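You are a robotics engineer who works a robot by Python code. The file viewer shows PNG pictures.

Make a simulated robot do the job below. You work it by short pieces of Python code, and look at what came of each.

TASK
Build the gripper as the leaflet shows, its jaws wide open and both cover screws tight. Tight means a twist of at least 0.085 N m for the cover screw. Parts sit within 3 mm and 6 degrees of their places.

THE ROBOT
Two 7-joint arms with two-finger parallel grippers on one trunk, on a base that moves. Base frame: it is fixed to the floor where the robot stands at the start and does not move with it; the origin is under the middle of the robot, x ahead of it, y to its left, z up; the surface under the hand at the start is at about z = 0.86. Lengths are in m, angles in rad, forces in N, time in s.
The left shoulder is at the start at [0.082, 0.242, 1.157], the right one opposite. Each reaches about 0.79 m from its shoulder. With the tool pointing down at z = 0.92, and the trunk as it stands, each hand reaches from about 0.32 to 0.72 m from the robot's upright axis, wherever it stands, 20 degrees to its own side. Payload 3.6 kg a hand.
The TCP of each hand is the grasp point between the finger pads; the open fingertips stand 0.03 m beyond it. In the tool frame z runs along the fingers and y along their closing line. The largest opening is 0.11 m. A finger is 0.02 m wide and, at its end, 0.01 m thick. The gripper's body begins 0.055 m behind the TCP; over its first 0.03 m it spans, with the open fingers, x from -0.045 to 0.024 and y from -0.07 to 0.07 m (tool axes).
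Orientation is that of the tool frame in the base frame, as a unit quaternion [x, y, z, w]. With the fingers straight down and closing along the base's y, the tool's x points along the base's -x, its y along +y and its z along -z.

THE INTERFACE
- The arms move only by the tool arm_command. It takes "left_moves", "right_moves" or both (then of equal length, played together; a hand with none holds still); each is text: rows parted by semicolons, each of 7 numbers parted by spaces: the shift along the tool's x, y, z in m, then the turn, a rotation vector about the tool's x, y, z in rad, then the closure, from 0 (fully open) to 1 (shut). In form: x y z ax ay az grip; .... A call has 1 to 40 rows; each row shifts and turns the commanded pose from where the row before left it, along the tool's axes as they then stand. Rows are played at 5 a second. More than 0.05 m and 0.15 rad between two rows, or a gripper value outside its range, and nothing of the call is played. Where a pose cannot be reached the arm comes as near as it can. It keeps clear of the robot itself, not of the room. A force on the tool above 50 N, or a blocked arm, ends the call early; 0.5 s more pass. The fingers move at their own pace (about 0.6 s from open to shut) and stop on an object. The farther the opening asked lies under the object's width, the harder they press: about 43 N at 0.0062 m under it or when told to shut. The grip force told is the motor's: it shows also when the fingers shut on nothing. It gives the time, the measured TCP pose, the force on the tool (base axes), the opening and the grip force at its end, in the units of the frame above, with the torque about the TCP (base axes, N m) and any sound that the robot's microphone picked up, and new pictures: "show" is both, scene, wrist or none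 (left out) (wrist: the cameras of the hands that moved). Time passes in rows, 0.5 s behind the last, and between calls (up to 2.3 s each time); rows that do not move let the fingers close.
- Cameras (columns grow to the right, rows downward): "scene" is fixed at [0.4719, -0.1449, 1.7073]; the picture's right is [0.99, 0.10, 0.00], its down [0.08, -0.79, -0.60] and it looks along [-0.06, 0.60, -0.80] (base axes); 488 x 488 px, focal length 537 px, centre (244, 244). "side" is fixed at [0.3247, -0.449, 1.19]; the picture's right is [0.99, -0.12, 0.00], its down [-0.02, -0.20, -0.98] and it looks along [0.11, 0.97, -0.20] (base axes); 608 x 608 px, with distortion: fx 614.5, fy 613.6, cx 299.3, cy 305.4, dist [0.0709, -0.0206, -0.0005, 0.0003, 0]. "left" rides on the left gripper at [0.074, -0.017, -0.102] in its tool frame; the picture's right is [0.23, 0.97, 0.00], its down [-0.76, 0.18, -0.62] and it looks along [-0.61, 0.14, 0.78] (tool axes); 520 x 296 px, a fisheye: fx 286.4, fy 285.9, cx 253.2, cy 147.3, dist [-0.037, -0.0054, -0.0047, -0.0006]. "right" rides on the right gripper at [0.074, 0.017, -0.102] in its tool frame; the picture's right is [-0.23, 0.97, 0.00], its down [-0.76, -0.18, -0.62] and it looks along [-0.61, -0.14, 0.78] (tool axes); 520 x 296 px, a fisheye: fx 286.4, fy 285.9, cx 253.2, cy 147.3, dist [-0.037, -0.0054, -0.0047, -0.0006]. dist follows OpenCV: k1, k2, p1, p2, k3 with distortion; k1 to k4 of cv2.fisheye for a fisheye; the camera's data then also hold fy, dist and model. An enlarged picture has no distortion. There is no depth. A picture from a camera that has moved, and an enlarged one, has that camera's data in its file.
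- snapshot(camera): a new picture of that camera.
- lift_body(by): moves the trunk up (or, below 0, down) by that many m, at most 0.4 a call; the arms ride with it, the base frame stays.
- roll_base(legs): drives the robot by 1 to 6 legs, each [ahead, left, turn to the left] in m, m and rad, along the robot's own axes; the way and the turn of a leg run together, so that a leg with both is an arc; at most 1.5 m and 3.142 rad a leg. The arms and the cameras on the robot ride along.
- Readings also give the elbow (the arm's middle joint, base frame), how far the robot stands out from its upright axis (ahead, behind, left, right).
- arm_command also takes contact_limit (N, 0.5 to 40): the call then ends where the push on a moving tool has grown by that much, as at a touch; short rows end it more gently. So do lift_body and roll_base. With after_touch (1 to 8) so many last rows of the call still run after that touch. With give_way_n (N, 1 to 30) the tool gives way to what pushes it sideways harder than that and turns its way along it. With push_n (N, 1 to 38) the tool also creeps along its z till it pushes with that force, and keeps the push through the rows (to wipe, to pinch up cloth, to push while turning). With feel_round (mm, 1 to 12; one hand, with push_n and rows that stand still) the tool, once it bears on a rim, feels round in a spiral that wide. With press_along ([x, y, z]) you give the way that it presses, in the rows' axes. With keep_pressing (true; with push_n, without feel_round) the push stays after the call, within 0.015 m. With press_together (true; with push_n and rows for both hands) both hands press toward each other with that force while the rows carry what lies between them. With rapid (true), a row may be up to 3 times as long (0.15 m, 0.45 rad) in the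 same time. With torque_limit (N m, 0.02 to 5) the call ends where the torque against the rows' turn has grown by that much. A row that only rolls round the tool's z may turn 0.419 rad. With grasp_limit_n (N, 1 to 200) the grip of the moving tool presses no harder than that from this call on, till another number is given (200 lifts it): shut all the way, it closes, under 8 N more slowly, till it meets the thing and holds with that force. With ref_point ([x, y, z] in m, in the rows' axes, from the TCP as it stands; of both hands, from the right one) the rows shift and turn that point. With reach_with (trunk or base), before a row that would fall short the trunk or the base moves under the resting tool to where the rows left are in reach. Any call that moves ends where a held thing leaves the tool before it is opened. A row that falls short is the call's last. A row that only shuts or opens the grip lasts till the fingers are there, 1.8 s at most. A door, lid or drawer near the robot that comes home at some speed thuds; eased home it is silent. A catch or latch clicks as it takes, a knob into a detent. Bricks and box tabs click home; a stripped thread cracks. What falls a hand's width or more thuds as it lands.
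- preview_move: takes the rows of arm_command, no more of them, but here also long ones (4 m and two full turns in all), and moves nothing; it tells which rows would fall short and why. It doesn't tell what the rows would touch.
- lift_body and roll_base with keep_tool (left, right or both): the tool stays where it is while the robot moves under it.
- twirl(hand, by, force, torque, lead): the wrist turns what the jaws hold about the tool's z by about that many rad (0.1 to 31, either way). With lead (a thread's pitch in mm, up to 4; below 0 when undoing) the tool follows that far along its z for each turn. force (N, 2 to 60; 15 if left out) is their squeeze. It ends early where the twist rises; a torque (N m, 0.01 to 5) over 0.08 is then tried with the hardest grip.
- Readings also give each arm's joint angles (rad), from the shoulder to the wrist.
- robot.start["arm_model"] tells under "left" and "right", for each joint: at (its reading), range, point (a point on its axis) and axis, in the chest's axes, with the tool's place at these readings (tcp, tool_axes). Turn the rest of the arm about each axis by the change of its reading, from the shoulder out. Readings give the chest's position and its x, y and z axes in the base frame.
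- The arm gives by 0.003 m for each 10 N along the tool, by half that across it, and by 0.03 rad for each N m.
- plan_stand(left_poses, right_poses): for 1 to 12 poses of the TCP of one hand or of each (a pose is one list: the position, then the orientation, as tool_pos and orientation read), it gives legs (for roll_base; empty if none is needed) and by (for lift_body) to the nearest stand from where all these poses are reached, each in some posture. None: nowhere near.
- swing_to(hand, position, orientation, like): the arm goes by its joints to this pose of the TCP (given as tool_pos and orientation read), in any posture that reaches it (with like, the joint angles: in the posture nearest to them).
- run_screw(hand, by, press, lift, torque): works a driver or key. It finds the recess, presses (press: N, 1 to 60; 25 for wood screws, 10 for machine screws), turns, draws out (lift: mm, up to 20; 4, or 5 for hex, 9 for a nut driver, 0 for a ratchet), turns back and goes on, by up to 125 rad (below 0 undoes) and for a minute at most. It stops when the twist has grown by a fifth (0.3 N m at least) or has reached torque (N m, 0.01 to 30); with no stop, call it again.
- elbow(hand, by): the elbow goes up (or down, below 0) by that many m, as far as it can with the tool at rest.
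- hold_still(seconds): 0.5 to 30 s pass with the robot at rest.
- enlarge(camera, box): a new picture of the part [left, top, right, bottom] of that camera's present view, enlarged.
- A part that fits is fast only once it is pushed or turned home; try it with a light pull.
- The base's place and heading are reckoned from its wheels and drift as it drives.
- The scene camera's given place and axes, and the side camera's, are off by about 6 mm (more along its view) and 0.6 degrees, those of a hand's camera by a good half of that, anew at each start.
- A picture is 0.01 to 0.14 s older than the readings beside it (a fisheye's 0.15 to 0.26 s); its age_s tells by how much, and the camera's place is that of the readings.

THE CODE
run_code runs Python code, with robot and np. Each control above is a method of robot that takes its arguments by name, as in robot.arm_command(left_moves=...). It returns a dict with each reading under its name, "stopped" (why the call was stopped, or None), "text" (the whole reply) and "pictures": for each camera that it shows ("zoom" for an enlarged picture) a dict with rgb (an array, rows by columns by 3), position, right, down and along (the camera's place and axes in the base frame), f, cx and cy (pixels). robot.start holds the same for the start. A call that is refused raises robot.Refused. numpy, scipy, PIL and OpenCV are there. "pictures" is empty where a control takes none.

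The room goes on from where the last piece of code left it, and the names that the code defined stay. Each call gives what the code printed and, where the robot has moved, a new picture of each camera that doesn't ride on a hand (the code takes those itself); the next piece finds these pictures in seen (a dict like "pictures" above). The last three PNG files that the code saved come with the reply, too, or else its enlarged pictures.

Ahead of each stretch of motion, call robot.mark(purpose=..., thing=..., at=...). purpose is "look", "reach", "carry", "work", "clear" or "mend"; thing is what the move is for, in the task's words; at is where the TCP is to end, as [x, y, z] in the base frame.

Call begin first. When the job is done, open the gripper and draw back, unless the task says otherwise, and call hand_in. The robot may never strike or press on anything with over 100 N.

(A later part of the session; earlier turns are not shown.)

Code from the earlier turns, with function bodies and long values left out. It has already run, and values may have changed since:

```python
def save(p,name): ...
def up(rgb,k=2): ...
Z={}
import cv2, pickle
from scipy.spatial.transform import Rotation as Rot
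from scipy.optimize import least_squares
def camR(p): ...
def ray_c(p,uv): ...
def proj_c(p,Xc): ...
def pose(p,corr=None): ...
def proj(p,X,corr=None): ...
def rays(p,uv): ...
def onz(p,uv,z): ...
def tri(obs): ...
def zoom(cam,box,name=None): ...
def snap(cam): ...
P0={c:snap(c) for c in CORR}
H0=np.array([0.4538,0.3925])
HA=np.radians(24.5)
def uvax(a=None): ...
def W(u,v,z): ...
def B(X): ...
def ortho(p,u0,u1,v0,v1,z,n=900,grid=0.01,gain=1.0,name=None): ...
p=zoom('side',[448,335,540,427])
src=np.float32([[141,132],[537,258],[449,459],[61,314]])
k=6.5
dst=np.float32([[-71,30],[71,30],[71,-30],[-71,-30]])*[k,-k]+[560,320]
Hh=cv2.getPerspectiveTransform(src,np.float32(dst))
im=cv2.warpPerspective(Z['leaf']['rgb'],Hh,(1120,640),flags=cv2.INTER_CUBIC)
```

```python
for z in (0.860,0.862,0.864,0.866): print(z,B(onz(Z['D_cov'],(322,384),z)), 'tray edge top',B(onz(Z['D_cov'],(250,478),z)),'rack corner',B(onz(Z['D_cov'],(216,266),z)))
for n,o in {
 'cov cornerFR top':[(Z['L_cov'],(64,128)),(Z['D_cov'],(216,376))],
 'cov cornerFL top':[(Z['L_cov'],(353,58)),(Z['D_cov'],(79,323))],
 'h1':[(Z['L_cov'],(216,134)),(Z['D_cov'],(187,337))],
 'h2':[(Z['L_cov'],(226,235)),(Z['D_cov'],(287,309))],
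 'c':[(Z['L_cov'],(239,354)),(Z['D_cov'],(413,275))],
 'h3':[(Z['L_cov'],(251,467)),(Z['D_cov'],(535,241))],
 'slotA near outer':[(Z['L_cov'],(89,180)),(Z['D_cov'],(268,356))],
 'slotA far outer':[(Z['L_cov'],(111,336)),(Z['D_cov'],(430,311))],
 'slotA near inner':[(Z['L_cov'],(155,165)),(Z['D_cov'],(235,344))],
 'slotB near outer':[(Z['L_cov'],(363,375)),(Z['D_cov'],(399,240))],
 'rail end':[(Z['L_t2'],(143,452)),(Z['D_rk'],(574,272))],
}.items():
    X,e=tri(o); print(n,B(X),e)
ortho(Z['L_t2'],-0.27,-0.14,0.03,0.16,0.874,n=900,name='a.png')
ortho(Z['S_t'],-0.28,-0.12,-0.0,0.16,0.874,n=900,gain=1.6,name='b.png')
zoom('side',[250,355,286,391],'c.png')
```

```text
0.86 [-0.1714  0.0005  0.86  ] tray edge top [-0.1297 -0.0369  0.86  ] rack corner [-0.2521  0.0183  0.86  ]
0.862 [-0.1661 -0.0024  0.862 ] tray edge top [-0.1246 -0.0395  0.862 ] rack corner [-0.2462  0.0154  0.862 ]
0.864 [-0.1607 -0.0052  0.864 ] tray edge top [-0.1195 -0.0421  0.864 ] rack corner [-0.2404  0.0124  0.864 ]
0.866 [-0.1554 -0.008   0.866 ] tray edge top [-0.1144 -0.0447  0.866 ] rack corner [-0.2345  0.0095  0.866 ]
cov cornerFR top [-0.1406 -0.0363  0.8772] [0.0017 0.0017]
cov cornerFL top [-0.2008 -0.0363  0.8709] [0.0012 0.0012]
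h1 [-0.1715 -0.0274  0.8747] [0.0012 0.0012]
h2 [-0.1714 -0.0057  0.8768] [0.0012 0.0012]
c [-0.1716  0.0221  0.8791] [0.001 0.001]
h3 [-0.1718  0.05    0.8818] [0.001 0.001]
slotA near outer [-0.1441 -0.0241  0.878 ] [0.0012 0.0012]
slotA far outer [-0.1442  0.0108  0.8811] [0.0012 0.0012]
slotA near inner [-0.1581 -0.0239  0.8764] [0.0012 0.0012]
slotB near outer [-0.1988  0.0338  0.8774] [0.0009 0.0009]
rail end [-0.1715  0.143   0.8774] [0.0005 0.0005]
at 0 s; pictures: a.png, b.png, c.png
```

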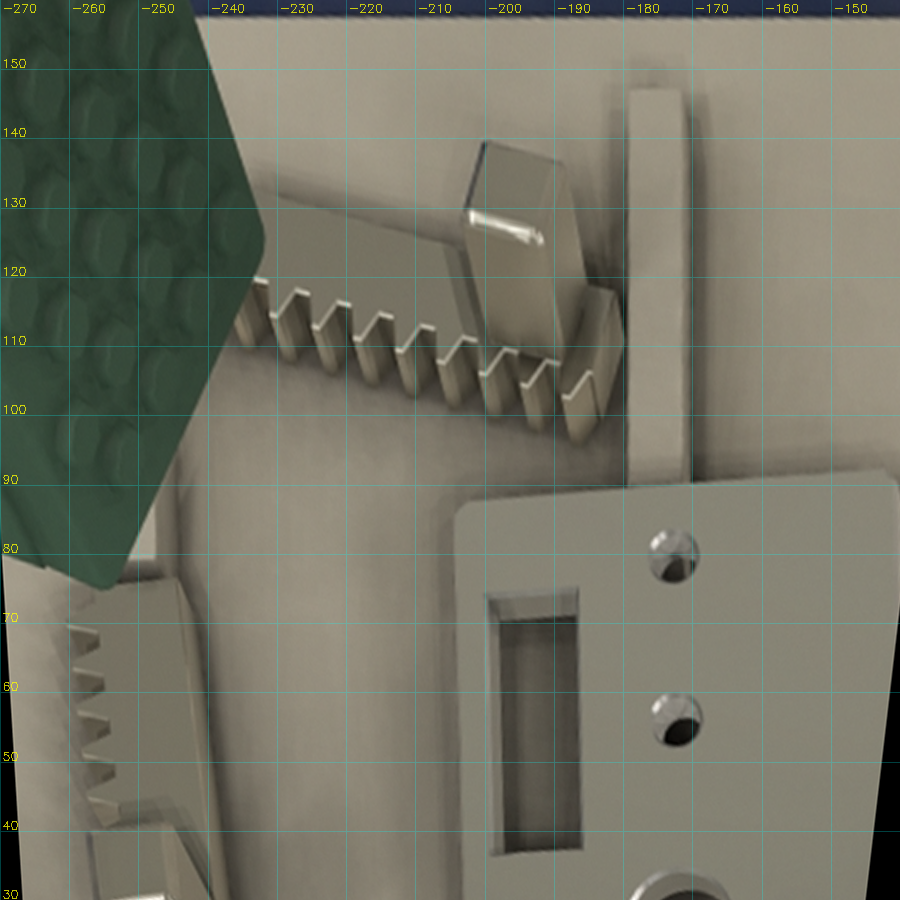

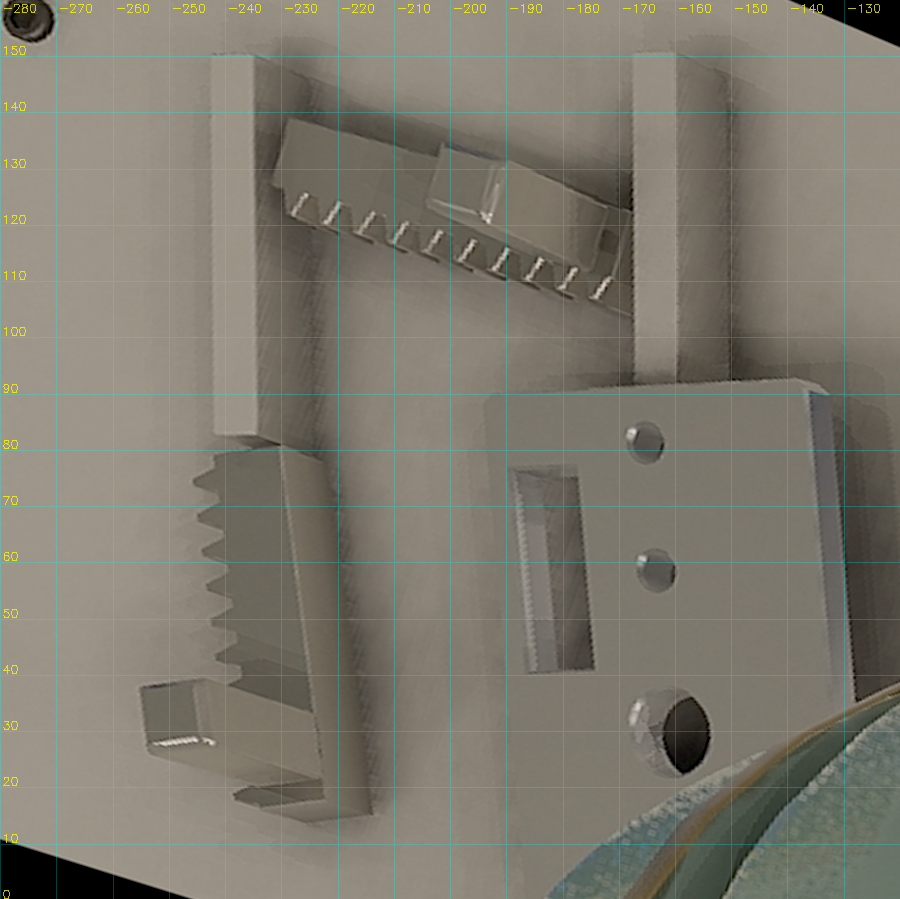

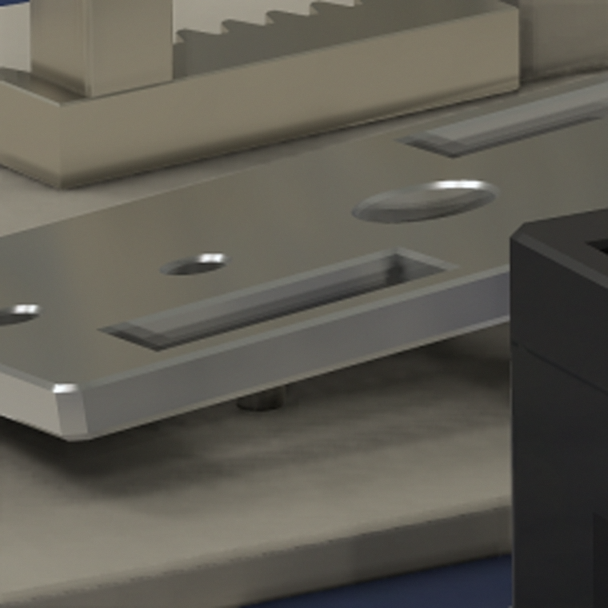

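```python
Z['Lf1']=zoom('left',[85,55,185,165],'a.png')
Z['Lf2']=zoom('left',[335,100,435,210],'b.png')
Z['Df']=zoom('side',[315,60,425,180],'c.png')
def Tof(r,h='left'):
    return np.array(r[h+'_tool_pos'],float),Rot.from_quat(r[h+'_orientation']).as_matrix()
print(robot.start['left_tool_pos'],robot.start['left_orientation'])
```

```text
[0.3075, 0.4542, 1.1576] [0.0, 1.0, 0.0, 0.0]
at 0 s; pictures: a.png, b.png, c.png
```

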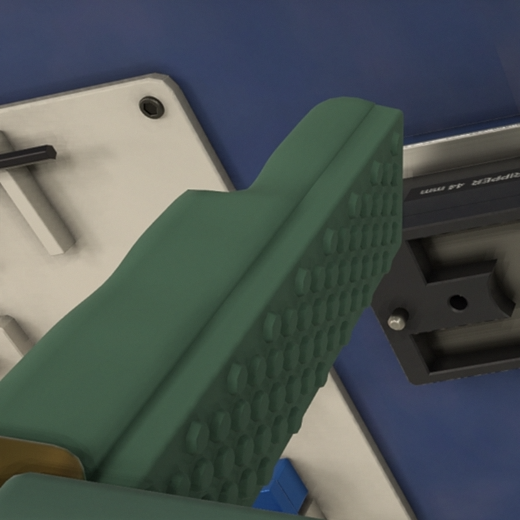

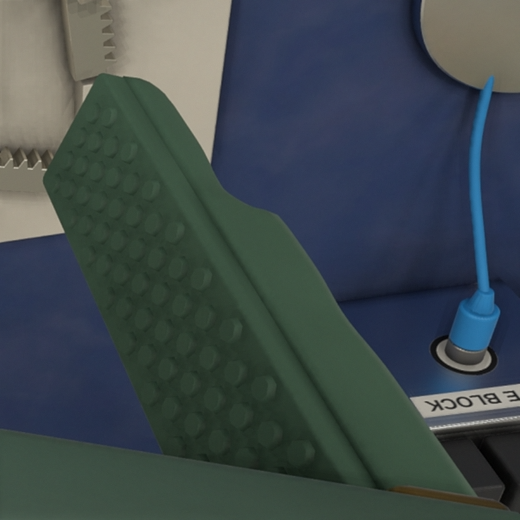

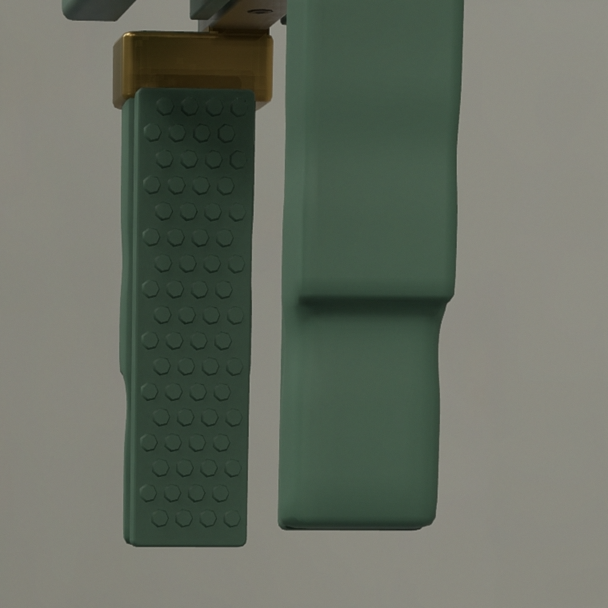

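```python
def box_edges(x0,x1,y0,y1,z0,z1):
    P=[[x,y,z] for x in (x0,x1) for y in (y0,y1) for z in (z0,z1)]
    return [(np.array(P[i]),np.array(P[j])) for i in range(8) for j in range(i+1,8) if bin(i^j).count('1')==1]
def draw(p,edges,name=None,col=(255,0,0),im=None,k=2,gain=1.0):
    if im is None:
        im=up(p['rgb'],k); im=(255*(im/255.)**(1/gain)).astype(np.uint8)
    for a,b in edges:
        n=2 if p.get('model') is None else 12
        q=(proj(p,np.linspace(a,b,n))+0.5)*k-0.5
        if np.abs(q).max()<1e5: cv2.polylines(im,[np.round(q*16).astype(np.int32)],False,col,1,cv2.LINE_AA,4)
    if name: save(im,name)
    return im
def xf(edges,t,R): return [(t+R@a,t+R@b) for a,b in edges]
def finger_edges(t,R,gap):
    return xf(box_edges(-.01,.01,gap/2,gap/2+.01,0,.03)+box_edges(-.01,.01,-gap/2-.01,-gap/2,0,.03),t,R)
tl,Rl=Tof(robot.start); tr,Rr=Tof(robot.start,'right')
draw(Z['Lf1'],finger_edges(tl,Rl,0.11),'a.png');draw(Z['Lf2'],finger_edges(tl,Rl,0.11),'b.png');draw(Z['Df'],finger_edges(tr,Rr,0.11),'c.png',k=1.5)
print((np.array(P0['left']['position'])-tl)@Rl,(np.array(P0['right']['position'])-tr)@Rr)
print(Rl.T@camR(P0['left']))
```

```text
[ 0.0746 -0.0185 -0.1011] [ 0.0745  0.0181 -0.1008]
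[[ 0.2285 -0.7614 -0.6067]
 [ 0.9735  0.1787  0.1424]
 [-0.0001 -0.6232  0.7821]]
at 0 s; pictures: a.png, b.png, c.png
```

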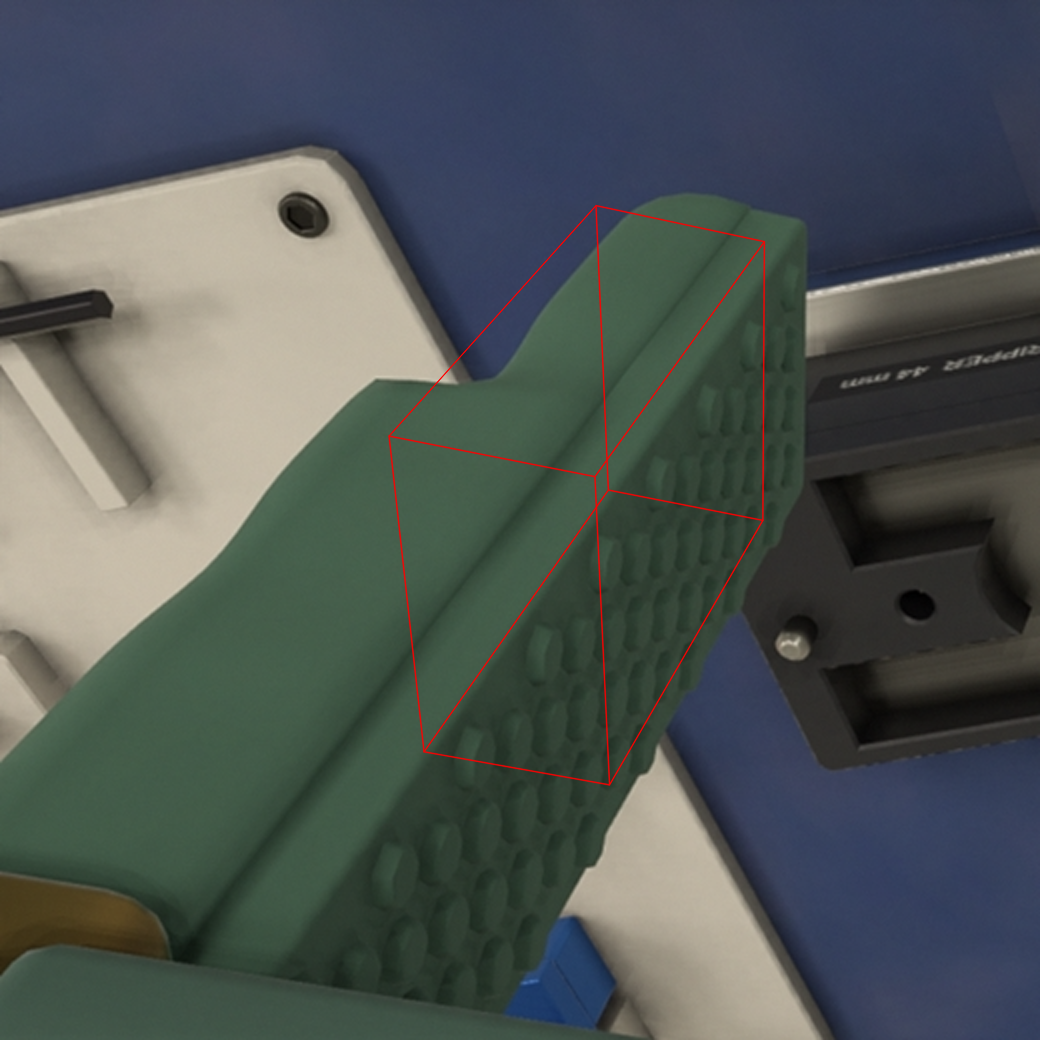

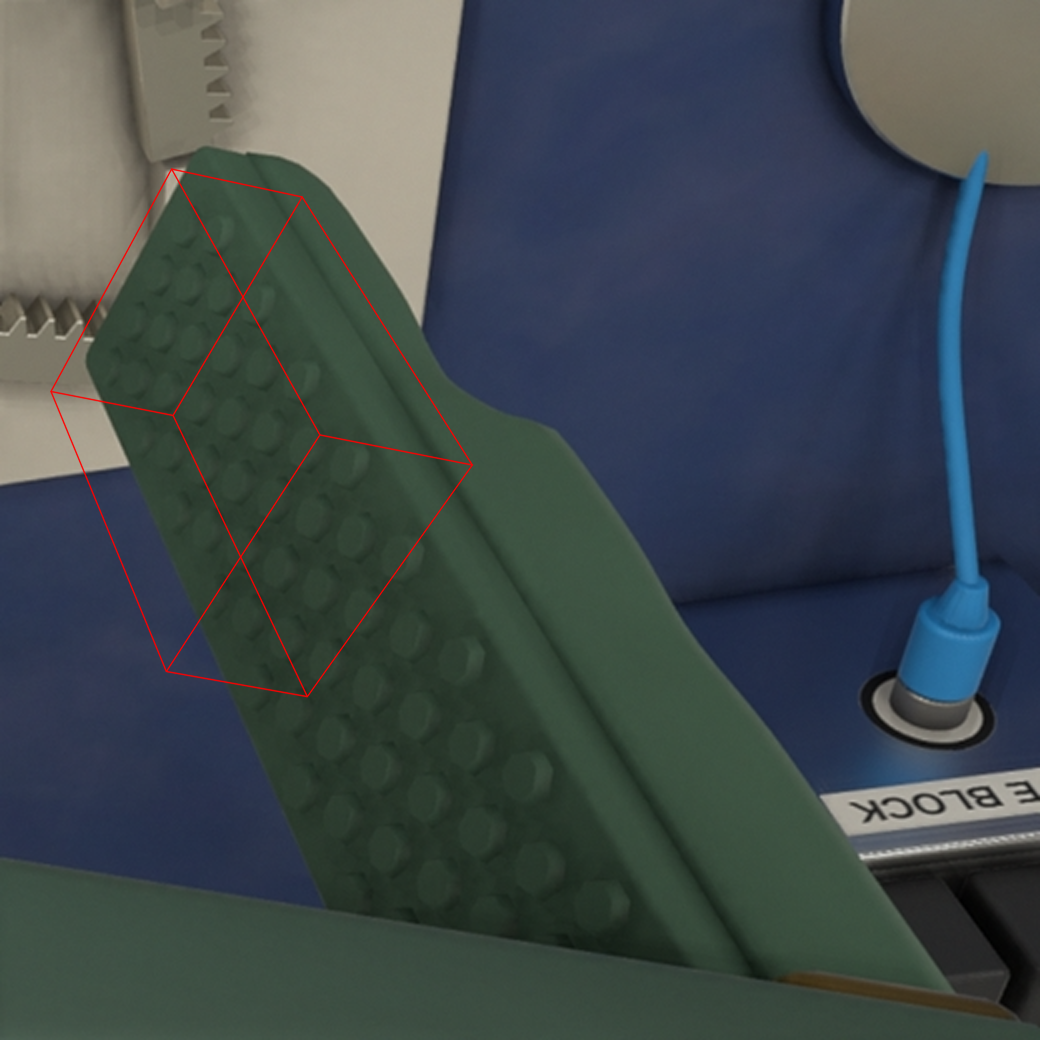

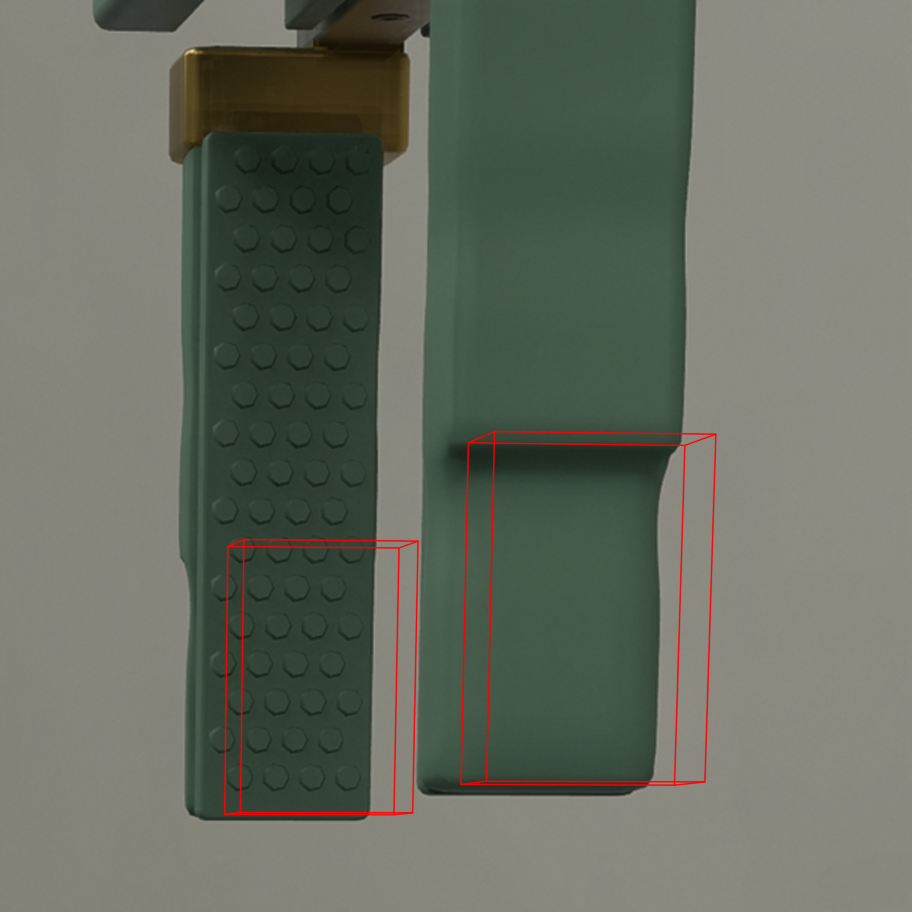

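```python
from scipy.spatial.transform import Slerp
from scipy.interpolate import BSpline
ST=dict(robot.start)
GRIP={'left':0.0,'right':0.0}
def Rpsi(psi):
    a=np.radians(psi); x=np.array([np.cos(a),np.sin(a),0]); z=np.array([0,0,-1.]); return np.c_[x,np.cross(z,x),z]
def psi_of(R): return np.degrees(np.arctan2(R[1,0],R[0,0]))%360
def tilt_of(R): return np.degrees(R[:2,2])
def g_of(gap): return float(np.clip(1-gap/0.11,0,1))
def rows_from(t,R,poses):
    out=[]
    for (t2,R2,g) in poses:
        d=R.T@(t2-t); a=Rot.from_matrix(R.T@R2).as_rotvec()
        out.append(np.r_[d,a,g]); t,R=t2,R2
    return np.array(out)
def txt(rows): return '; '.join(' '.join('%.6f'%v for v in r) for r in rows)
def smooth(n):
    s=np.arange(1,n+1)/n; return 0.25*s+0.75*(0.5-0.5*np.cos(np.pi*s))
def polyblend(pts,r):
    pts=[np.array(p,float) for p in pts]; out=[pts[0]]
    for i in range(1,len(pts)-1):
        a,b,c=pts[i-1:i+2]; la=np.linalg.norm(a-b); lc=np.linalg.norm(c-b)
        ri=r[i-1] if hasattr(r,'__len__') else r
        p=b+(a-b)/la*min(ri,la*(1 if i==1 else .5)); q=b+(c-b)/lc*min(ri,lc*(1 if i==len(pts)-2 else .5))
        for s in np.linspace(0,1,15): out.append((1-s)**2*p+2*s*(1-s)*b+s*s*q)
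    out.append(pts[-1]); out=np.array(out)
    L=np.r_[0,np.cumsum(np.linalg.norm(np.diff(out,axis=0),axis=1)+1e-9)]
    return out,L
def plan(pts,R1=None,gap=None,h='left',rot=(0,1),gr=(0,1),blend=0.03,vmax=0.04,wmax=0.135,n=None,dpsi=None,start=None,nmin=2):
    t0,R0=start if start is not None else Tof(ST,h)
    P,L=polyblend([t0]+list(pts),blend)
    R1=R0 if R1 is None else R1
    g0=GRIP[h]; g1=g0 if gap is None else g_of(gap)
    if dpsi is None: dpsi=(psi_of(R1)-psi_of(R0)+180)%360-180
    Rz=Rot.from_rotvec([0,0,np.radians(dpsi)]).as_matrix()
    res=Rot.from_matrix((Rz@R0).T@R1).as_rotvec()
    for N in ([n] if n else range(nmin,81)):
        poses=[]
        for k,s in enumerate(smooth(N)):
            tau=(k+1)/N
            p=np.array([np.interp(s*L[-1],L,P[:,i]) for i in range(3)])
            f=np.clip((tau-rot[0])/(rot[1]-rot[0]),0,1); f=0.5*f+0.5*(0.5-0.5*np.cos(np.pi*f))
            R=Rot.from_rotvec([0,0,np.radians(dpsi)*f]).as_matrix()@R0@Rot.from_rotvec(res*f).as_matrix()
            fg=np.clip((tau-gr[0])/(gr[1]-gr[0]),0,1)
            poses.append((p,R,g0+(g1-g0)*fg))
        rows=rows_from(t0,R0,poses)
        if n or (np.linalg.norm(rows[:,:3],axis=1).max()<=vmax and np.linalg.norm(rows[:,3:6],axis=1).max()<=wmax): break
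    return rows
def status(r,h='left'):
    t,R=Tof(r,h)
    print('t=%.1f'%r['time_s'],'stop:',r['stopped'],'| pos',t,'B',B(t)*1000,'psi %.2f'%psi_of(R),'tilt',tilt_of(R).round(2),'F',r[h+'_contact_force'],'T',r[h+'_torque'],'gap',r[h+'_finger_gap'],'gf',r[h+'_gripper_force'])
def upd(r):
    for k,v in r.items():
        if k!='pictures': ST[k]=v
def run(rows=None,right=None,**kw):
    a={}
    if rows is not None: a['left_moves']=txt(rows)
    if right is not None: a['right_moves']=txt(right)
    r=robot.arm_command(**a,**kw); upd(r)
    if rows is not None: GRIP['left']=float(rows[-1][6])
    if right is not None: GRIP['right']=float(right[-1][6])
    status(ST)
    ex=[l for l in r['text'].split('\n') if not any(l.startswith(k) for k in ('time_s','left_','right_','trunk','robot x','stands','chest'))]
    if ex: print('  >>',' / '.join(ex))
    return r
def quat(R): return list(Rot.from_matrix(R).as_quat())
tests={'rackA':(W(-0.244,0.021,0.915),210.5),'rackA place':(W(-0.04,-0.021,0.955),114.5),'rackB':(W(-0.192,0.112,0.915),100.5),
'pinion':(W(-0.254,-0.042,0.907),150),'cover':(W(-0.172,0.022,0.905),204.5),'screw':(np.array([0.589,0.134,0.91]),204.5),
'jaw2':(np.array([0.665,0.205,0.935]),204.5),'jaw2b':(np.array([0.665,0.205,0.935]),114.5),'jaw2c':(np.array([0.665,0.205,0.935]),294.5),'place294':(W(0.04,0,0.99),294.5),'place24':(W(0.04,0,0.99),24.5)}
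for k,(p,ps) in tests.items():
    rows=plan([p],Rpsi(ps),dpsi=ps-180)
    r=robot.preview_move(left_moves=txt(rows)); print(k,len(rows),r['text'])
print(tri([(Z['S_r1'],(440,255)),(Z['D_r1'],(487,192))]),tri([(Z['S_r1'],(320,62)),(Z['D_r1'],(197,82))]))
```

```text
rackA 11 every row is in reach
rackA place 11 every row is in reach
rackB 14 every row is in reach
pinion 11 every row is in reach
cover 11 every row is in reach
screw 18 left hand would fall short: row 14, 15, 16, 17, 18 (row 14: joint 1, 2 at its end (1 is at the shoulder); short by 0.008 m and 0.0 rad; another posture of the arm reaches the last pose; with reach_with the robot looks for a place from which the rows are in reach)
jaw2 18 left hand would fall short: row 14, 15, 16, 17, 18 (row 14: joint 1, 2 at its end (1 is at the shoulder); short by 0.017 m and 0.017 rad; another posture of the arm reaches the last pose; with reach_with the robot looks for a place from which the rows are in reach)
jaw2b 18 left hand would fall short: row 14, 15, 16, 17, 18 (row 14: joint 1, 2 at its end (1 is at the shoulder); short by 0.017 m and 0.035 rad; another posture of the arm reaches the last pose; with reach_with the robot looks for a place from which the rows are in reach)
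jaw2c 20 left hand would fall short: row 16, 17, 18, 19, 20 (row 16: joint 1, 2 at its end (1 is at the shoulder); short by 0.026 m and 0.105 rad; another posture of the arm reaches the last pose; with reach_with the robot looks for a place from which the rows are in reach)
place294 20 every row is in reach
place24 26 every row is in reach
(array([0.6756, 0.2162, 0.9217]), array([0.0082, 0.0082])) (array([0.6385, 0.2855, 0.9233]), array([0.0064, 0.0064]))
at 0 s; pictures: scene, side
```

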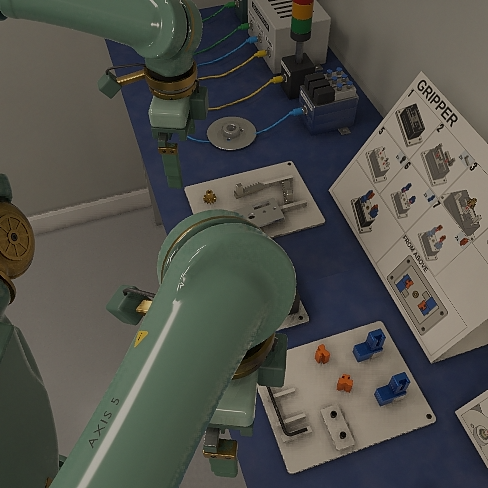

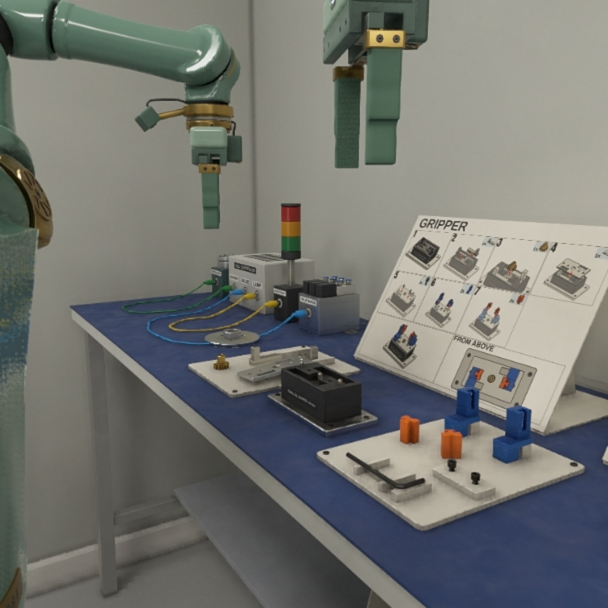

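```python
AM=robot.start['arm_model']
def fk(q,h='left',chest=None,full=False):
    m=AM[h]; R=np.eye(3); t=np.zeros(3); pts=[]; axs=[]
    for i in range(7):
        p=R@np.array(m['point'][i])+t; a=R@np.array(m['axis'][i]); a/=np.linalg.norm(a); pts.append(p); axs.append(a)
        Ri=Rot.from_rotvec(a*(q[i]-m['at'][i])).as_matrix(); R=Ri@R; t=Ri@(t-p)+p
    cp,cR=chest if chest is not None else (np.array(ST['chest position']),np.array(ST['chest axes']).T)
    T=cp+cR@(R@np.array(m['tcp'])+t); RR=cR@R@np.array(m['tool_axes']).T
    if full: return T,RR,np.array([cp+cR@p for p in pts]),np.array([cR@a for a in axs])
    return T,RR
print(fk(ST['left_joint angles'],full=True))
def ik(p,R,q0,h='left',chest=None,w=0.0,qref=None):
    lo,hi=np.array(AM[h]['range']).T
    qref=q0 if qref is None else qref
    def f(q):
        t,RR=fk(q,h,chest); return np.r_[(t-p)*10,Rot.from_matrix(RR.T@R).as_rotvec()*2,w*(q-qref)]
    s=least_squares(f,np.clip(q0,lo+1e-3,hi-1e-3),bounds=(lo,hi),max_nfev=80)
    return s.x,np.linalg.norm(s.fun[:6])
lo,hi=np.array(AM['left']['range']).T
rng=np.random.default_rng(0)
for k in ['rackA','rackA place','jaw2','screw']:
    p,ps=tests[k]; S=[]
    for i in range(25):
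        q,e=ik(p,Rpsi(ps),rng.uniform(lo,hi))
        if e<1e-3: S.append(q)
    S.sort(key=lambda q:(np.sign(q[4]),q[0]))
    print(k)
    for q in S: print('  ',q.round(2),'elbow',fk(q,full=True)[2][3].round(2),'margin %.2f'%np.minimum(q-lo,hi-q).min())
```

```text
(array([0.3074, 0.453 , 1.1586]), array([[-1.    ,  0.0003,  0.0009],
       [ 0.0003,  1.    , -0.0016],
       [-0.0009, -0.0016, -1.    ]]), array([[0.082 , 0.1736, 1.1574],
       [0.082 , 0.2417, 1.1574],
       [0.0551, 0.3018, 1.2238],
       [0.0198, 0.45  , 1.383 ],
       [0.1154, 0.4648, 1.3859],
       [0.3072, 0.4533, 1.3486],
       [0.3072, 0.4532, 1.2936]]), array([[-0.    , -1.    ,  0.    ],
       [ 0.9262,  0.    ,  0.377 ],
       [ 0.2887, -0.6431, -0.7093],
       [-0.0909,  0.7191, -0.689 ],
       [-0.9799,  0.0587,  0.1905],
       [-0.4571, -0.735 ,  0.501 ],
       [-0.0009,  0.0016,  1.    ]]))
rackA
   [-0.64  1.49  0.72  1.48 -2.16  1.76  2.99] elbow [0.09 0.55 1.14] margin 0.02
   [-0.59  2.46 -0.67  1.48 -2.83 -0.8  -0.26] elbow [0.26 0.45 1.31] margin 0.04
   [ 0.    1.28  0.35  1.48 -2.61  2.12  2.76] elbow [0.1  0.54 1.07] margin 0.24
   [ 0.07  1.22  0.36  1.48 -2.73  2.22  2.68] elbow [0.1  0.54 1.06] margin 0.13
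   [ 1.46  0.21  1.47  1.48 -0.56 -2.1  -0.41] elbow [0.37 0.34 1.08] margin 0.61
   [ 2.07  0.32  2.04  1.48 -1.63 -1.24 -0.75] elbow [0.36 0.37 1.24] margin 0.53
   [ 2.28  0.45  2.23  1.48 -2.06 -0.99 -0.66] elbow [0.32 0.4  1.28] margin 0.33
   [ 2.29  1.64 -2.24  1.48 -2.13  1.73  3.  ] elbow [0.09 0.55 1.14] margin 0.00
   [ 2.55  0.67  2.47  1.48 -0.07  0.8   2.45] elbow [0.26 0.45 1.31] margin 0.10
   [-0.27  2.12 -0.44  1.48  2.62 -0.97  0.39] elbow [0.17 0.51 1.28] margin 0.24
   [-0.21  1.4   0.4   1.48  2.03 -1.91  1.  ] elbow [0.09 0.55 1.11] margin 0.83
   [ 0.31  0.96  0.47  1.48  2.02 -2.74  1.35] elbow [0.13 0.51 1.  ] margin 0.12
   [1.09 0.31 1.12 1.48 1.1  2.81 0.98] elbow [0.32 0.36 0.99] margin 0.05
   [2.1  0.34 2.07 1.48 0.79 1.21 1.73] elbow [0.35 0.37 1.24] margin 0.50
rackA place
   [-0.63  1.8   0.66  1.97 -1.97  1.63  2.05] elbow [0.16 0.54 1.2 ] margin 0.52
   [-0.59  1.81  0.61  1.97 -1.95  1.61  2.06] elbow [0.16 0.54 1.21] margin 0.54
   [-0.34  2.56 -0.21  1.97 -0.86  0.71  1.9 ] elbow [0.23 0.42 1.37] margin 0.00
   [-0.32  2.49 -0.17  1.97 -1.    0.77  1.98] elbow [0.22 0.43 1.36] margin 0.07
   [-0.3   2.33 -0.07  1.97 -1.27  0.93  2.09] elbow [0.21 0.47 1.33] margin 0.23
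   [ 0.71  1.25 -0.4   1.97 -2.6   2.3   1.68] elbow [0.16 0.53 1.08] margin 0.26
   [ 1.71  1.42 -1.58  1.97 -2.18  1.87  1.96] elbow [0.16 0.55 1.15] margin 0.54
   [ 1.31 -0.36  1.13  1.97  0.81  2.59 -0.51] elbow [0.36 0.16 1.04] margin 0.04
   [ 1.34 -0.37  1.16  1.97  0.84  2.52 -0.47] elbow [0.36 0.15 1.05] margin 0.03
   [ 1.37 -0.39  1.2   1.97  0.87  2.44 -0.42] elbow [0.36 0.15 1.06] margin 0.01
   [ 2.01  1.41 -1.91  1.97  2.14 -1.8  -0.03] elbow [0.16 0.55 1.17] margin 0.54
   [ 2.39  1.37 -2.33  1.97  2.14 -1.68 -0.09] elbow [0.16 0.54 1.19] margin 0.23
   [2.54 0.   2.52 1.97 0.55 0.74 0.69] elbow [0.32 0.26 1.36] margin 0.04
jaw2
   [ 1.44 -0.29  0.72  0.68 -0.   -2.21  1.02] elbow [0.38 0.17 1.09] margin 0.12
   [ 1.72  0.26 -1.66  0.68 -2.07  1.8  -2.86] elbow [0.39 0.29 1.15] margin 0.14
   [ 1.95 -0.27  2.5   0.68 -1.99 -1.48  0.68] elbow [0.39 0.18 1.2 ] margin 0.07
   [ 1.36 -0.07  0.01  0.68  0.86 -2.38  1.38] elbow [0.38 0.22 1.07] margin 0.33
   [ 1.36 -0.12  0.15  0.68  0.71 -2.37  1.32] elbow [0.38 0.21 1.07] margin 0.29
   [ 1.37 -0.15  0.25  0.68  1.96  2.36  2.65] elbow [0.38 0.2  1.07] margin 0.25
   [ 1.39 -0.2   0.42  0.68  0.37 -2.32  1.18] elbow [0.38 0.19 1.08] margin 0.20
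   [ 1.39  0.08 -0.44  0.68  1.31 -2.32  1.5 ] elbow [0.38 0.25 1.07] margin 0.48
   [ 1.4  -0.22  0.48  0.68  1.76  2.3   2.61] elbow [0.38 0.19 1.08] margin 0.18
   [ 1.41  0.11 -0.53  0.68  2.86  2.29  2.98] elbow [0.38 0.26 1.08] margin 0.00
   [ 1.41  0.11 -0.54  0.68  1.39 -2.29  1.51] elbow [0.38 0.26 1.08] margin 0.51
   [ 1.41 -0.24  0.55  0.68  1.7   2.28  2.61] elbow [0.38 0.18 1.08] margin 0.16
   [ 1.49  0.2  -0.91  0.68  1.68 -2.15  1.52] elbow [0.39 0.28 1.1 ] margin 0.60
   [ 1.53  0.22 -1.06  0.68  1.79 -2.08  1.51] elbow [0.39 0.29 1.11] margin 0.63
   [ 1.61  0.25 -1.31  0.68  1.95 -1.96  1.47] elbow [0.39 0.29 1.12] margin 0.65
   [ 1.69  0.26 -1.56  0.68  2.12 -1.84  1.43] elbow [0.39 0.3  1.14] margin 0.65
screw
   [ 1.66  0.39 -1.63  1.25 -2.16  1.76 -2.4 ] elbow [0.38 0.33 1.13] margin 0.61
   [ 1.81  0.36 -1.88  1.25 -1.88  1.57 -2.32] elbow [0.38 0.33 1.17] margin 0.68
   [ 1.84  0.35 -1.94  1.25 -1.82  1.53 -2.31] elbow [0.38 0.32 1.18] margin 0.63
   [ 1.88  0.34 -2.01  1.25 -1.74  1.47 -2.3 ] elbow [0.38 0.32 1.19] margin 0.55
   [ 2.13  0.12 -2.57  1.25 -1.03  1.1  -2.38] elbow [0.38 0.26 1.25] margin 0.00
   [ 1.04 -0.39  0.21  1.25  0.79 -2.82  1.62] elbow [0.32 0.13 0.99] margin 0.01
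   [ 1.04 -0.4   0.23  1.25  1.41  2.81  2.24] elbow [0.32 0.13 0.99] margin 0.00
   [ 1.61  0.39 -1.54  1.25  2.04 -1.83  1.86] elbow [0.38 0.33 1.12] margin 0.79
   [ 1.63  0.39 -1.57  1.25  2.05 -1.81  1.85] elbow [0.38 0.33 1.12] margin 0.79
at 0 s; pictures: none, as the robot has not moved
```

```python
qref=np.array([1.85,1.5,-1.75,1.5,2.1,-1.8,1.2])
pA=W(-0.244,0.021,0.995); RA=Rpsi(210.5)
qA,e=ik(pA,RA,qref,w=0.02); qA,e=ik(pA,RA,qA,w=1e-4); print(qA,e)
q0=np.array(ST['left_joint angles'])
for s in np.linspace(0,1,11):
    t,R,P,A=fk(q0+(qA-q0)*s,full=True); print(round(s,1),t,'psi %.0f'%psi_of(R),tilt_of(R).round(0),P[3])
q=qA
for k in ['rackA','rackA place','rackB','pinion','cover','screw','jaw2','jaw2b','jaw2c','place294','place24']:
    p,ps=tests[k]; qr=q.copy(); qr[0]=1.8; qr[6]=1.5+np.radians(ps-204.5)
    q,e=ik(p,Rpsi(ps),qr,w=0.01); print(k,q.round(2),round(e,4))
pr=np.array([0.33,-0.14,1.24])
rows=plan([pr],h='right'); print(robot.preview_move(right_moves=txt(rows))['text'])
```

```text
[ 1.9243  1.633  -1.6498  1.4953  2.244  -2.0556  1.0862] 3.8822139035285103e-11
0.0 [0.3074 0.453  1.1586] psi 180 [ 0. -0.] [0.0198 0.45   1.383 ]
0.1 [0.2976 0.4918 1.1534] psi 187 [ 3. -2.] [-0.0016  0.4706  1.3543]
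0.2 [0.2887 0.5255 1.1397] psi 193 [ 6. -3.] [-0.0159  0.4891  1.3228]
0.3 [0.2832 0.5531 1.1191] psi 198 [ 7. -5.] [-0.0227  0.5055  1.2901]
0.4 [0.2825 0.5745 1.0943] psi 202 [ 8. -6.] [-0.022   0.5196  1.2581]
0.5 [0.2873 0.59   1.0678] psi 205 [ 8. -8.] [-0.0143  0.5313  1.2283]
0.6 [0.2974 0.6006 1.0426] psi 207 [ 7. -8.] [-0.0005  0.5406  1.2023]
0.7 [0.3121 0.6076 1.0208] psi 208 [ 6. -8.] [0.0185 0.5476 1.1814]
0.8 [0.3303 0.6126 1.0046] psi 209 [ 4. -7.] [0.0413 0.5522 1.1665]
0.9 [0.3506 0.6173 0.9956] psi 210 [ 2. -4.] [0.0662 0.5546 1.1582]
1.0 [0.3717 0.6232 0.995 ] psi 211 [ 0. -0.] [0.0919 0.5549 1.1569]
rackA [ 1.75  1.62 -1.75  1.48  2.09 -1.68  0.9 ] 0.0001
rackA place [ 1.85  1.42 -1.73  1.97  2.14 -1.83 -0.01] 0.0
rackB [ 1.68  1.27 -1.67  1.08  2.15 -1.7  -1.06] 0.0001
pinion [ 1.78  1.83 -1.79  1.73  2.04 -1.67 -0.11] 0.0001
cover [ 1.78  1.54 -1.8   1.63  2.05 -1.64  1.  ] 0.0
screw [ 1.75  0.38 -1.78  1.25  2.14 -1.65  1.79] 0.0001
jaw2 [ 1.74  0.26 -1.74  0.68  2.24 -1.76  1.39] 0.0001
jaw2b [ 1.74  0.26 -1.73  0.68  2.24 -1.77 -0.18] 0.0
jaw2c [ 1.74  0.26 -1.73  0.68  2.24 -1.77  2.96] 0.0
place294 [ 2.54  0.96 -2.57  1.86  2.33 -1.41  3.  ] 0.0122
place24 [ 2.38  1.07 -2.32  1.86  2.28 -1.58 -1.59] 0.0
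every row is in reach
at 0 s; pictures: scene, side
```

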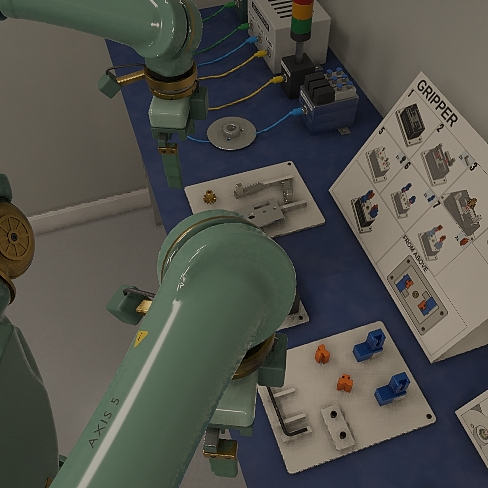

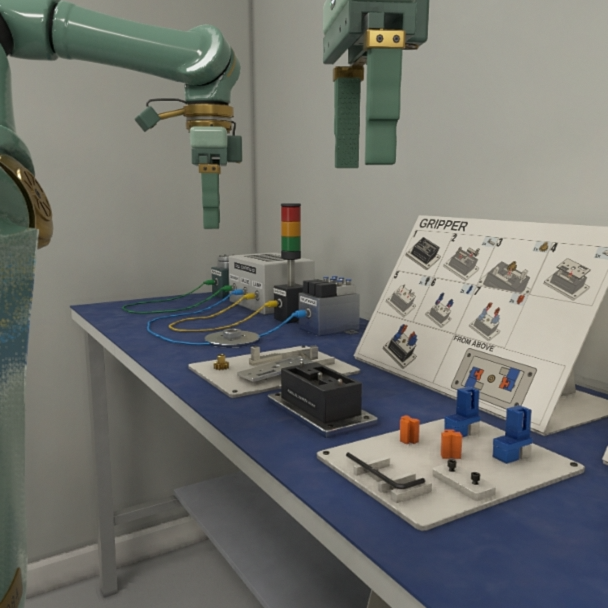

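```python
def tag(p):
    if p['cam'] in ('left','right'): p['tool']=Tof(ST,p['cam']); p['gap']=ST[p['cam']+'_finger_gap']
    return p
for k in Z:
    if 'cam' not in Z[k]: Z[k]['cam']='side'
    tag(Z[k])
for k in P0: tag(P0[k])
def zat(cam,X,half=None,size=None,name=None):
    p0=snap(cam); X=np.atleast_2d(X); q=proj(p0,X); c=(q.min(0)+q.max(0))/2
    if half is None:
        R,t=pose(p0); half=max(size/2*p0['f']/np.linalg.norm(X.mean(0)-t), 0)
    h_,w_=p0['rgb'].shape[:2]
    c=np.clip(c,[half,half],[w_-half,h_-half])
    return tag(zoom(cam,[c[0]-half,c[1]-half,c[0]+half,c[1]+half],name))
Z['L0_pin']=zat('left',W(-0.254,-0.042,0.88),half=30)
Z['L0_rackA']=zat('left',W(-0.246,0.04,0.88),half=35)
Z['R0_key']=zat('right',[0.51,0.15,0.88],half=45)
Z['R0_scr']=zat('right',[0.58,0.15,0.88],half=40)
Z['R0_pad']=zat('right',[0.57,0.24,0.88],half=40)
Z['R0_h']=zat('right',[0.47,0.35,0.9],half=45)
Z['Rf1']=tag(zoom('right',[95,105,195,215])); Z['Rf2']=tag(zoom('right',[345,65,445,175]))
Z['D_lf']=zat('side',tl+[0,0,-0.01],half=40)
Z['S_lf']=zat('scene',tl+[0,0,-0.01],half=40)
Z['S_rf']=zat('scene',tr+[0,0,-0.01],half=40)
robot.mark(purpose='reach',thing='first rack',at=list(W(-0.244,0.021,0.914)))
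r=robot.swing_to(hand='left',position=list(pA),orientation=quat(RA),like=list(qA)); upd(r); status(ST); print(r['text'])
robot.mark(purpose='clear',thing='right hand, out of the work area and the camera view',at=list(pr))
r=run(right=plan([pr],h='right'))
print(ST['left_joint angles'],ST['chest position'])
p=tag(snap('left')); save(up(p['rgb']),'a.png')
t,R=Tof(ST); print((np.array(p['position'])-t)@R, R.T@camR(p))
```

```text
t=3.1 stop: None | pos [0.3731 0.6242 0.9957] B [-244.3038   22.6505  995.7   ] psi 210.49 tilt [0.11 0.03] F [0.2, 0.3, -0.9] T [-0.01, 0.02, -0.03] gap 0.1103 gf 0.0
time_s: 3.1
left_tool_pos: [0.3731, 0.6242, 0.9957]
left_orientation: [-0.263, 0.965, 0.0, 0.001]
left_contact_force: [0.2, 0.3, -0.9]
left_torque: [-0.01, 0.02, -0.03]
left_finger_gap: 0.1103
left_gripper_force: 0.0
left_joint angles: [1.557, 1.644, -1.283, 1.503, 2.265, -2.044, 1.079]
left_elbow: [0.0925, 0.5525, 1.158]
right_tool_pos: [0.4362, 0.0418, 1.2316]
right_orientation: [0.0, 1.0, -0.001, 0.0]
right_contact_force: [-0.1, 0.3, 0.3]
right_torque: [0.02, -0.01, -0.01]
right_finger_gap: 0.11
right_gripper_force: 0.1
right_joint angles: [2.477, 0.009, -1.674, 1.213, -1.606, 2.159, -2.667]
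right_elbow: [0.321, -0.2133, 1.3556]
trunk travel left (down, up): [-0.273, 0.49]
robot x, y, heading: [-0.0012, -0.0046, -0.004]
stands out: [0.49, 0.284, 0.69, 0.296]
chest position: [0.0642, -0.0, 1.1528]
chest axes: [[0.9838, -0.0001, -0.1794], [0.0, 1.0, -0.0003], [0.1794, 0.0003, 0.9838]]
t=5.2 stop: None | pos [0.3724 0.6238 0.995 ] B [-244.2301   21.8477  995.    ] psi 210.49 tilt [0.11 0.03] F [-0.6, -0.5, -0.2] T [-0.03, -0.01, 0.01] gap 0.1103 gf 0.0
  >> right joints allow a turn about the tool's z of: [5.585, -0.349]
[1.539, 1.639, -1.292, 1.499, 2.25, -2.016, 1.063] [0.0622, 0.0004, 1.1599]
[ 0.0747 -0.0175 -0.1019] [[ 0.2253 -0.7626 -0.6064]
 [ 0.9743  0.1772  0.1392]
 [ 0.0012 -0.6221  0.7829]]
at 5 s; pictures: scene, side, a.png
```

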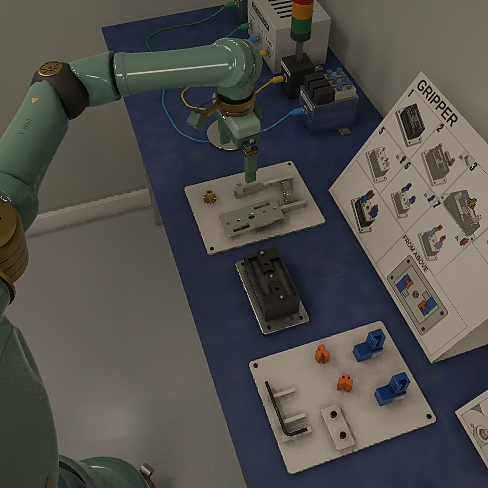

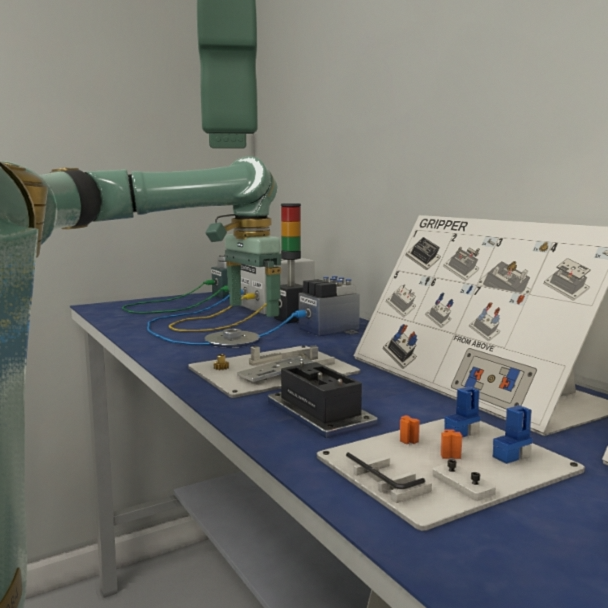

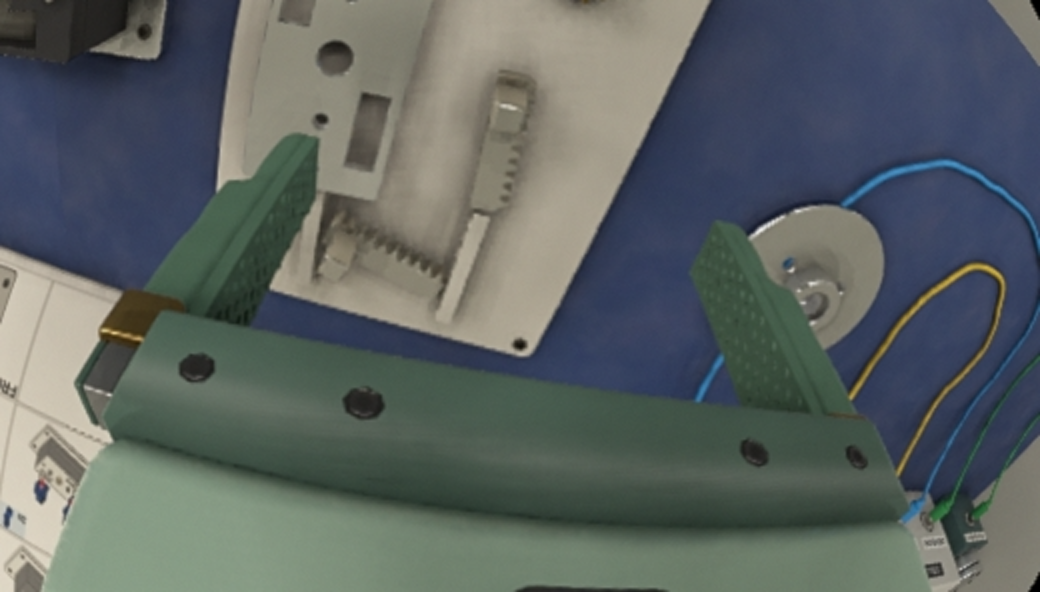

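```python
for i in range(3):
    p=snap('left'); print(p['position'],p['right'],p['along'])
Z['L1_a']=tag(zoom('left',[210,25,300,115],'a.png'))
Z['L1_b']=tag(zoom('left',[150,85,270,185],'b.png'))
Z['L1_c']=tag(zoom('left',[120,0,220,100],'c.png'))
Z['L1_h']=tag(zoom('left',[0,0,90,60]))
print(Z['L1_a']['position'])
```

```text
[0.3167 0.5707 1.0968] [-0.6885  0.7252 -0.0022] [ 0.4534  0.4281 -0.7818]
[0.3167 0.5707 1.0968] [-0.6885  0.7252 -0.0022] [ 0.4534  0.4281 -0.7818]
[0.3167 0.5707 1.0968] [-0.6885  0.7252 -0.0022] [ 0.4534  0.4281 -0.7818]
[0.3167 0.5707 1.0968]
at 5 s; pictures: a.png, b.png, c.png
```

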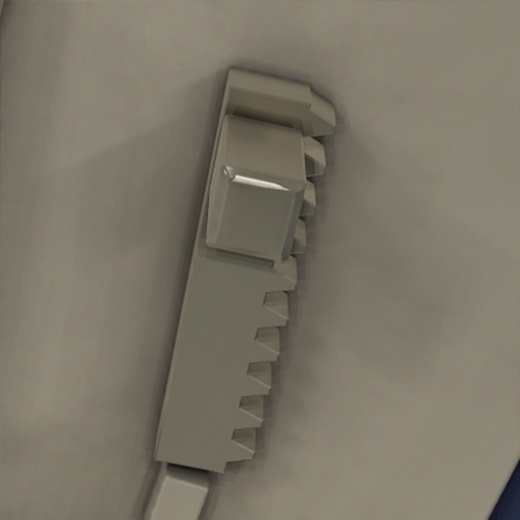

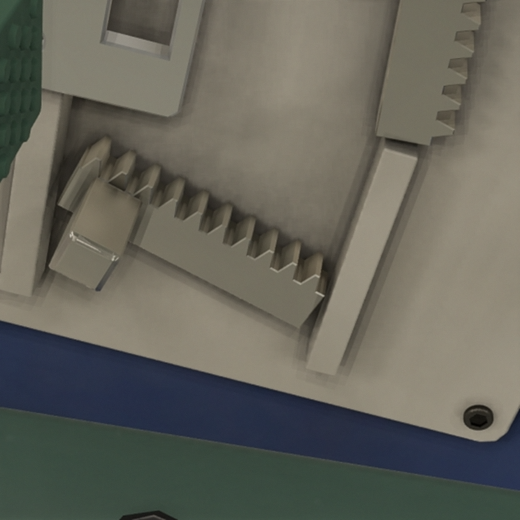

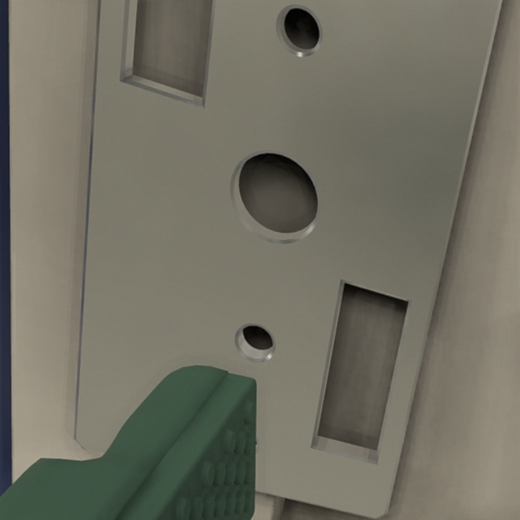

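```python
Z['S_h']=zoom('scene',[228,243,318,338],'a.png')
Z['S_t2']=zoom('scene',[195,175,285,260],'b.png')
save(Z['L1_h'],'c.png')
```

```text
at 5 s; pictures: a.png, b.png, c.png
```

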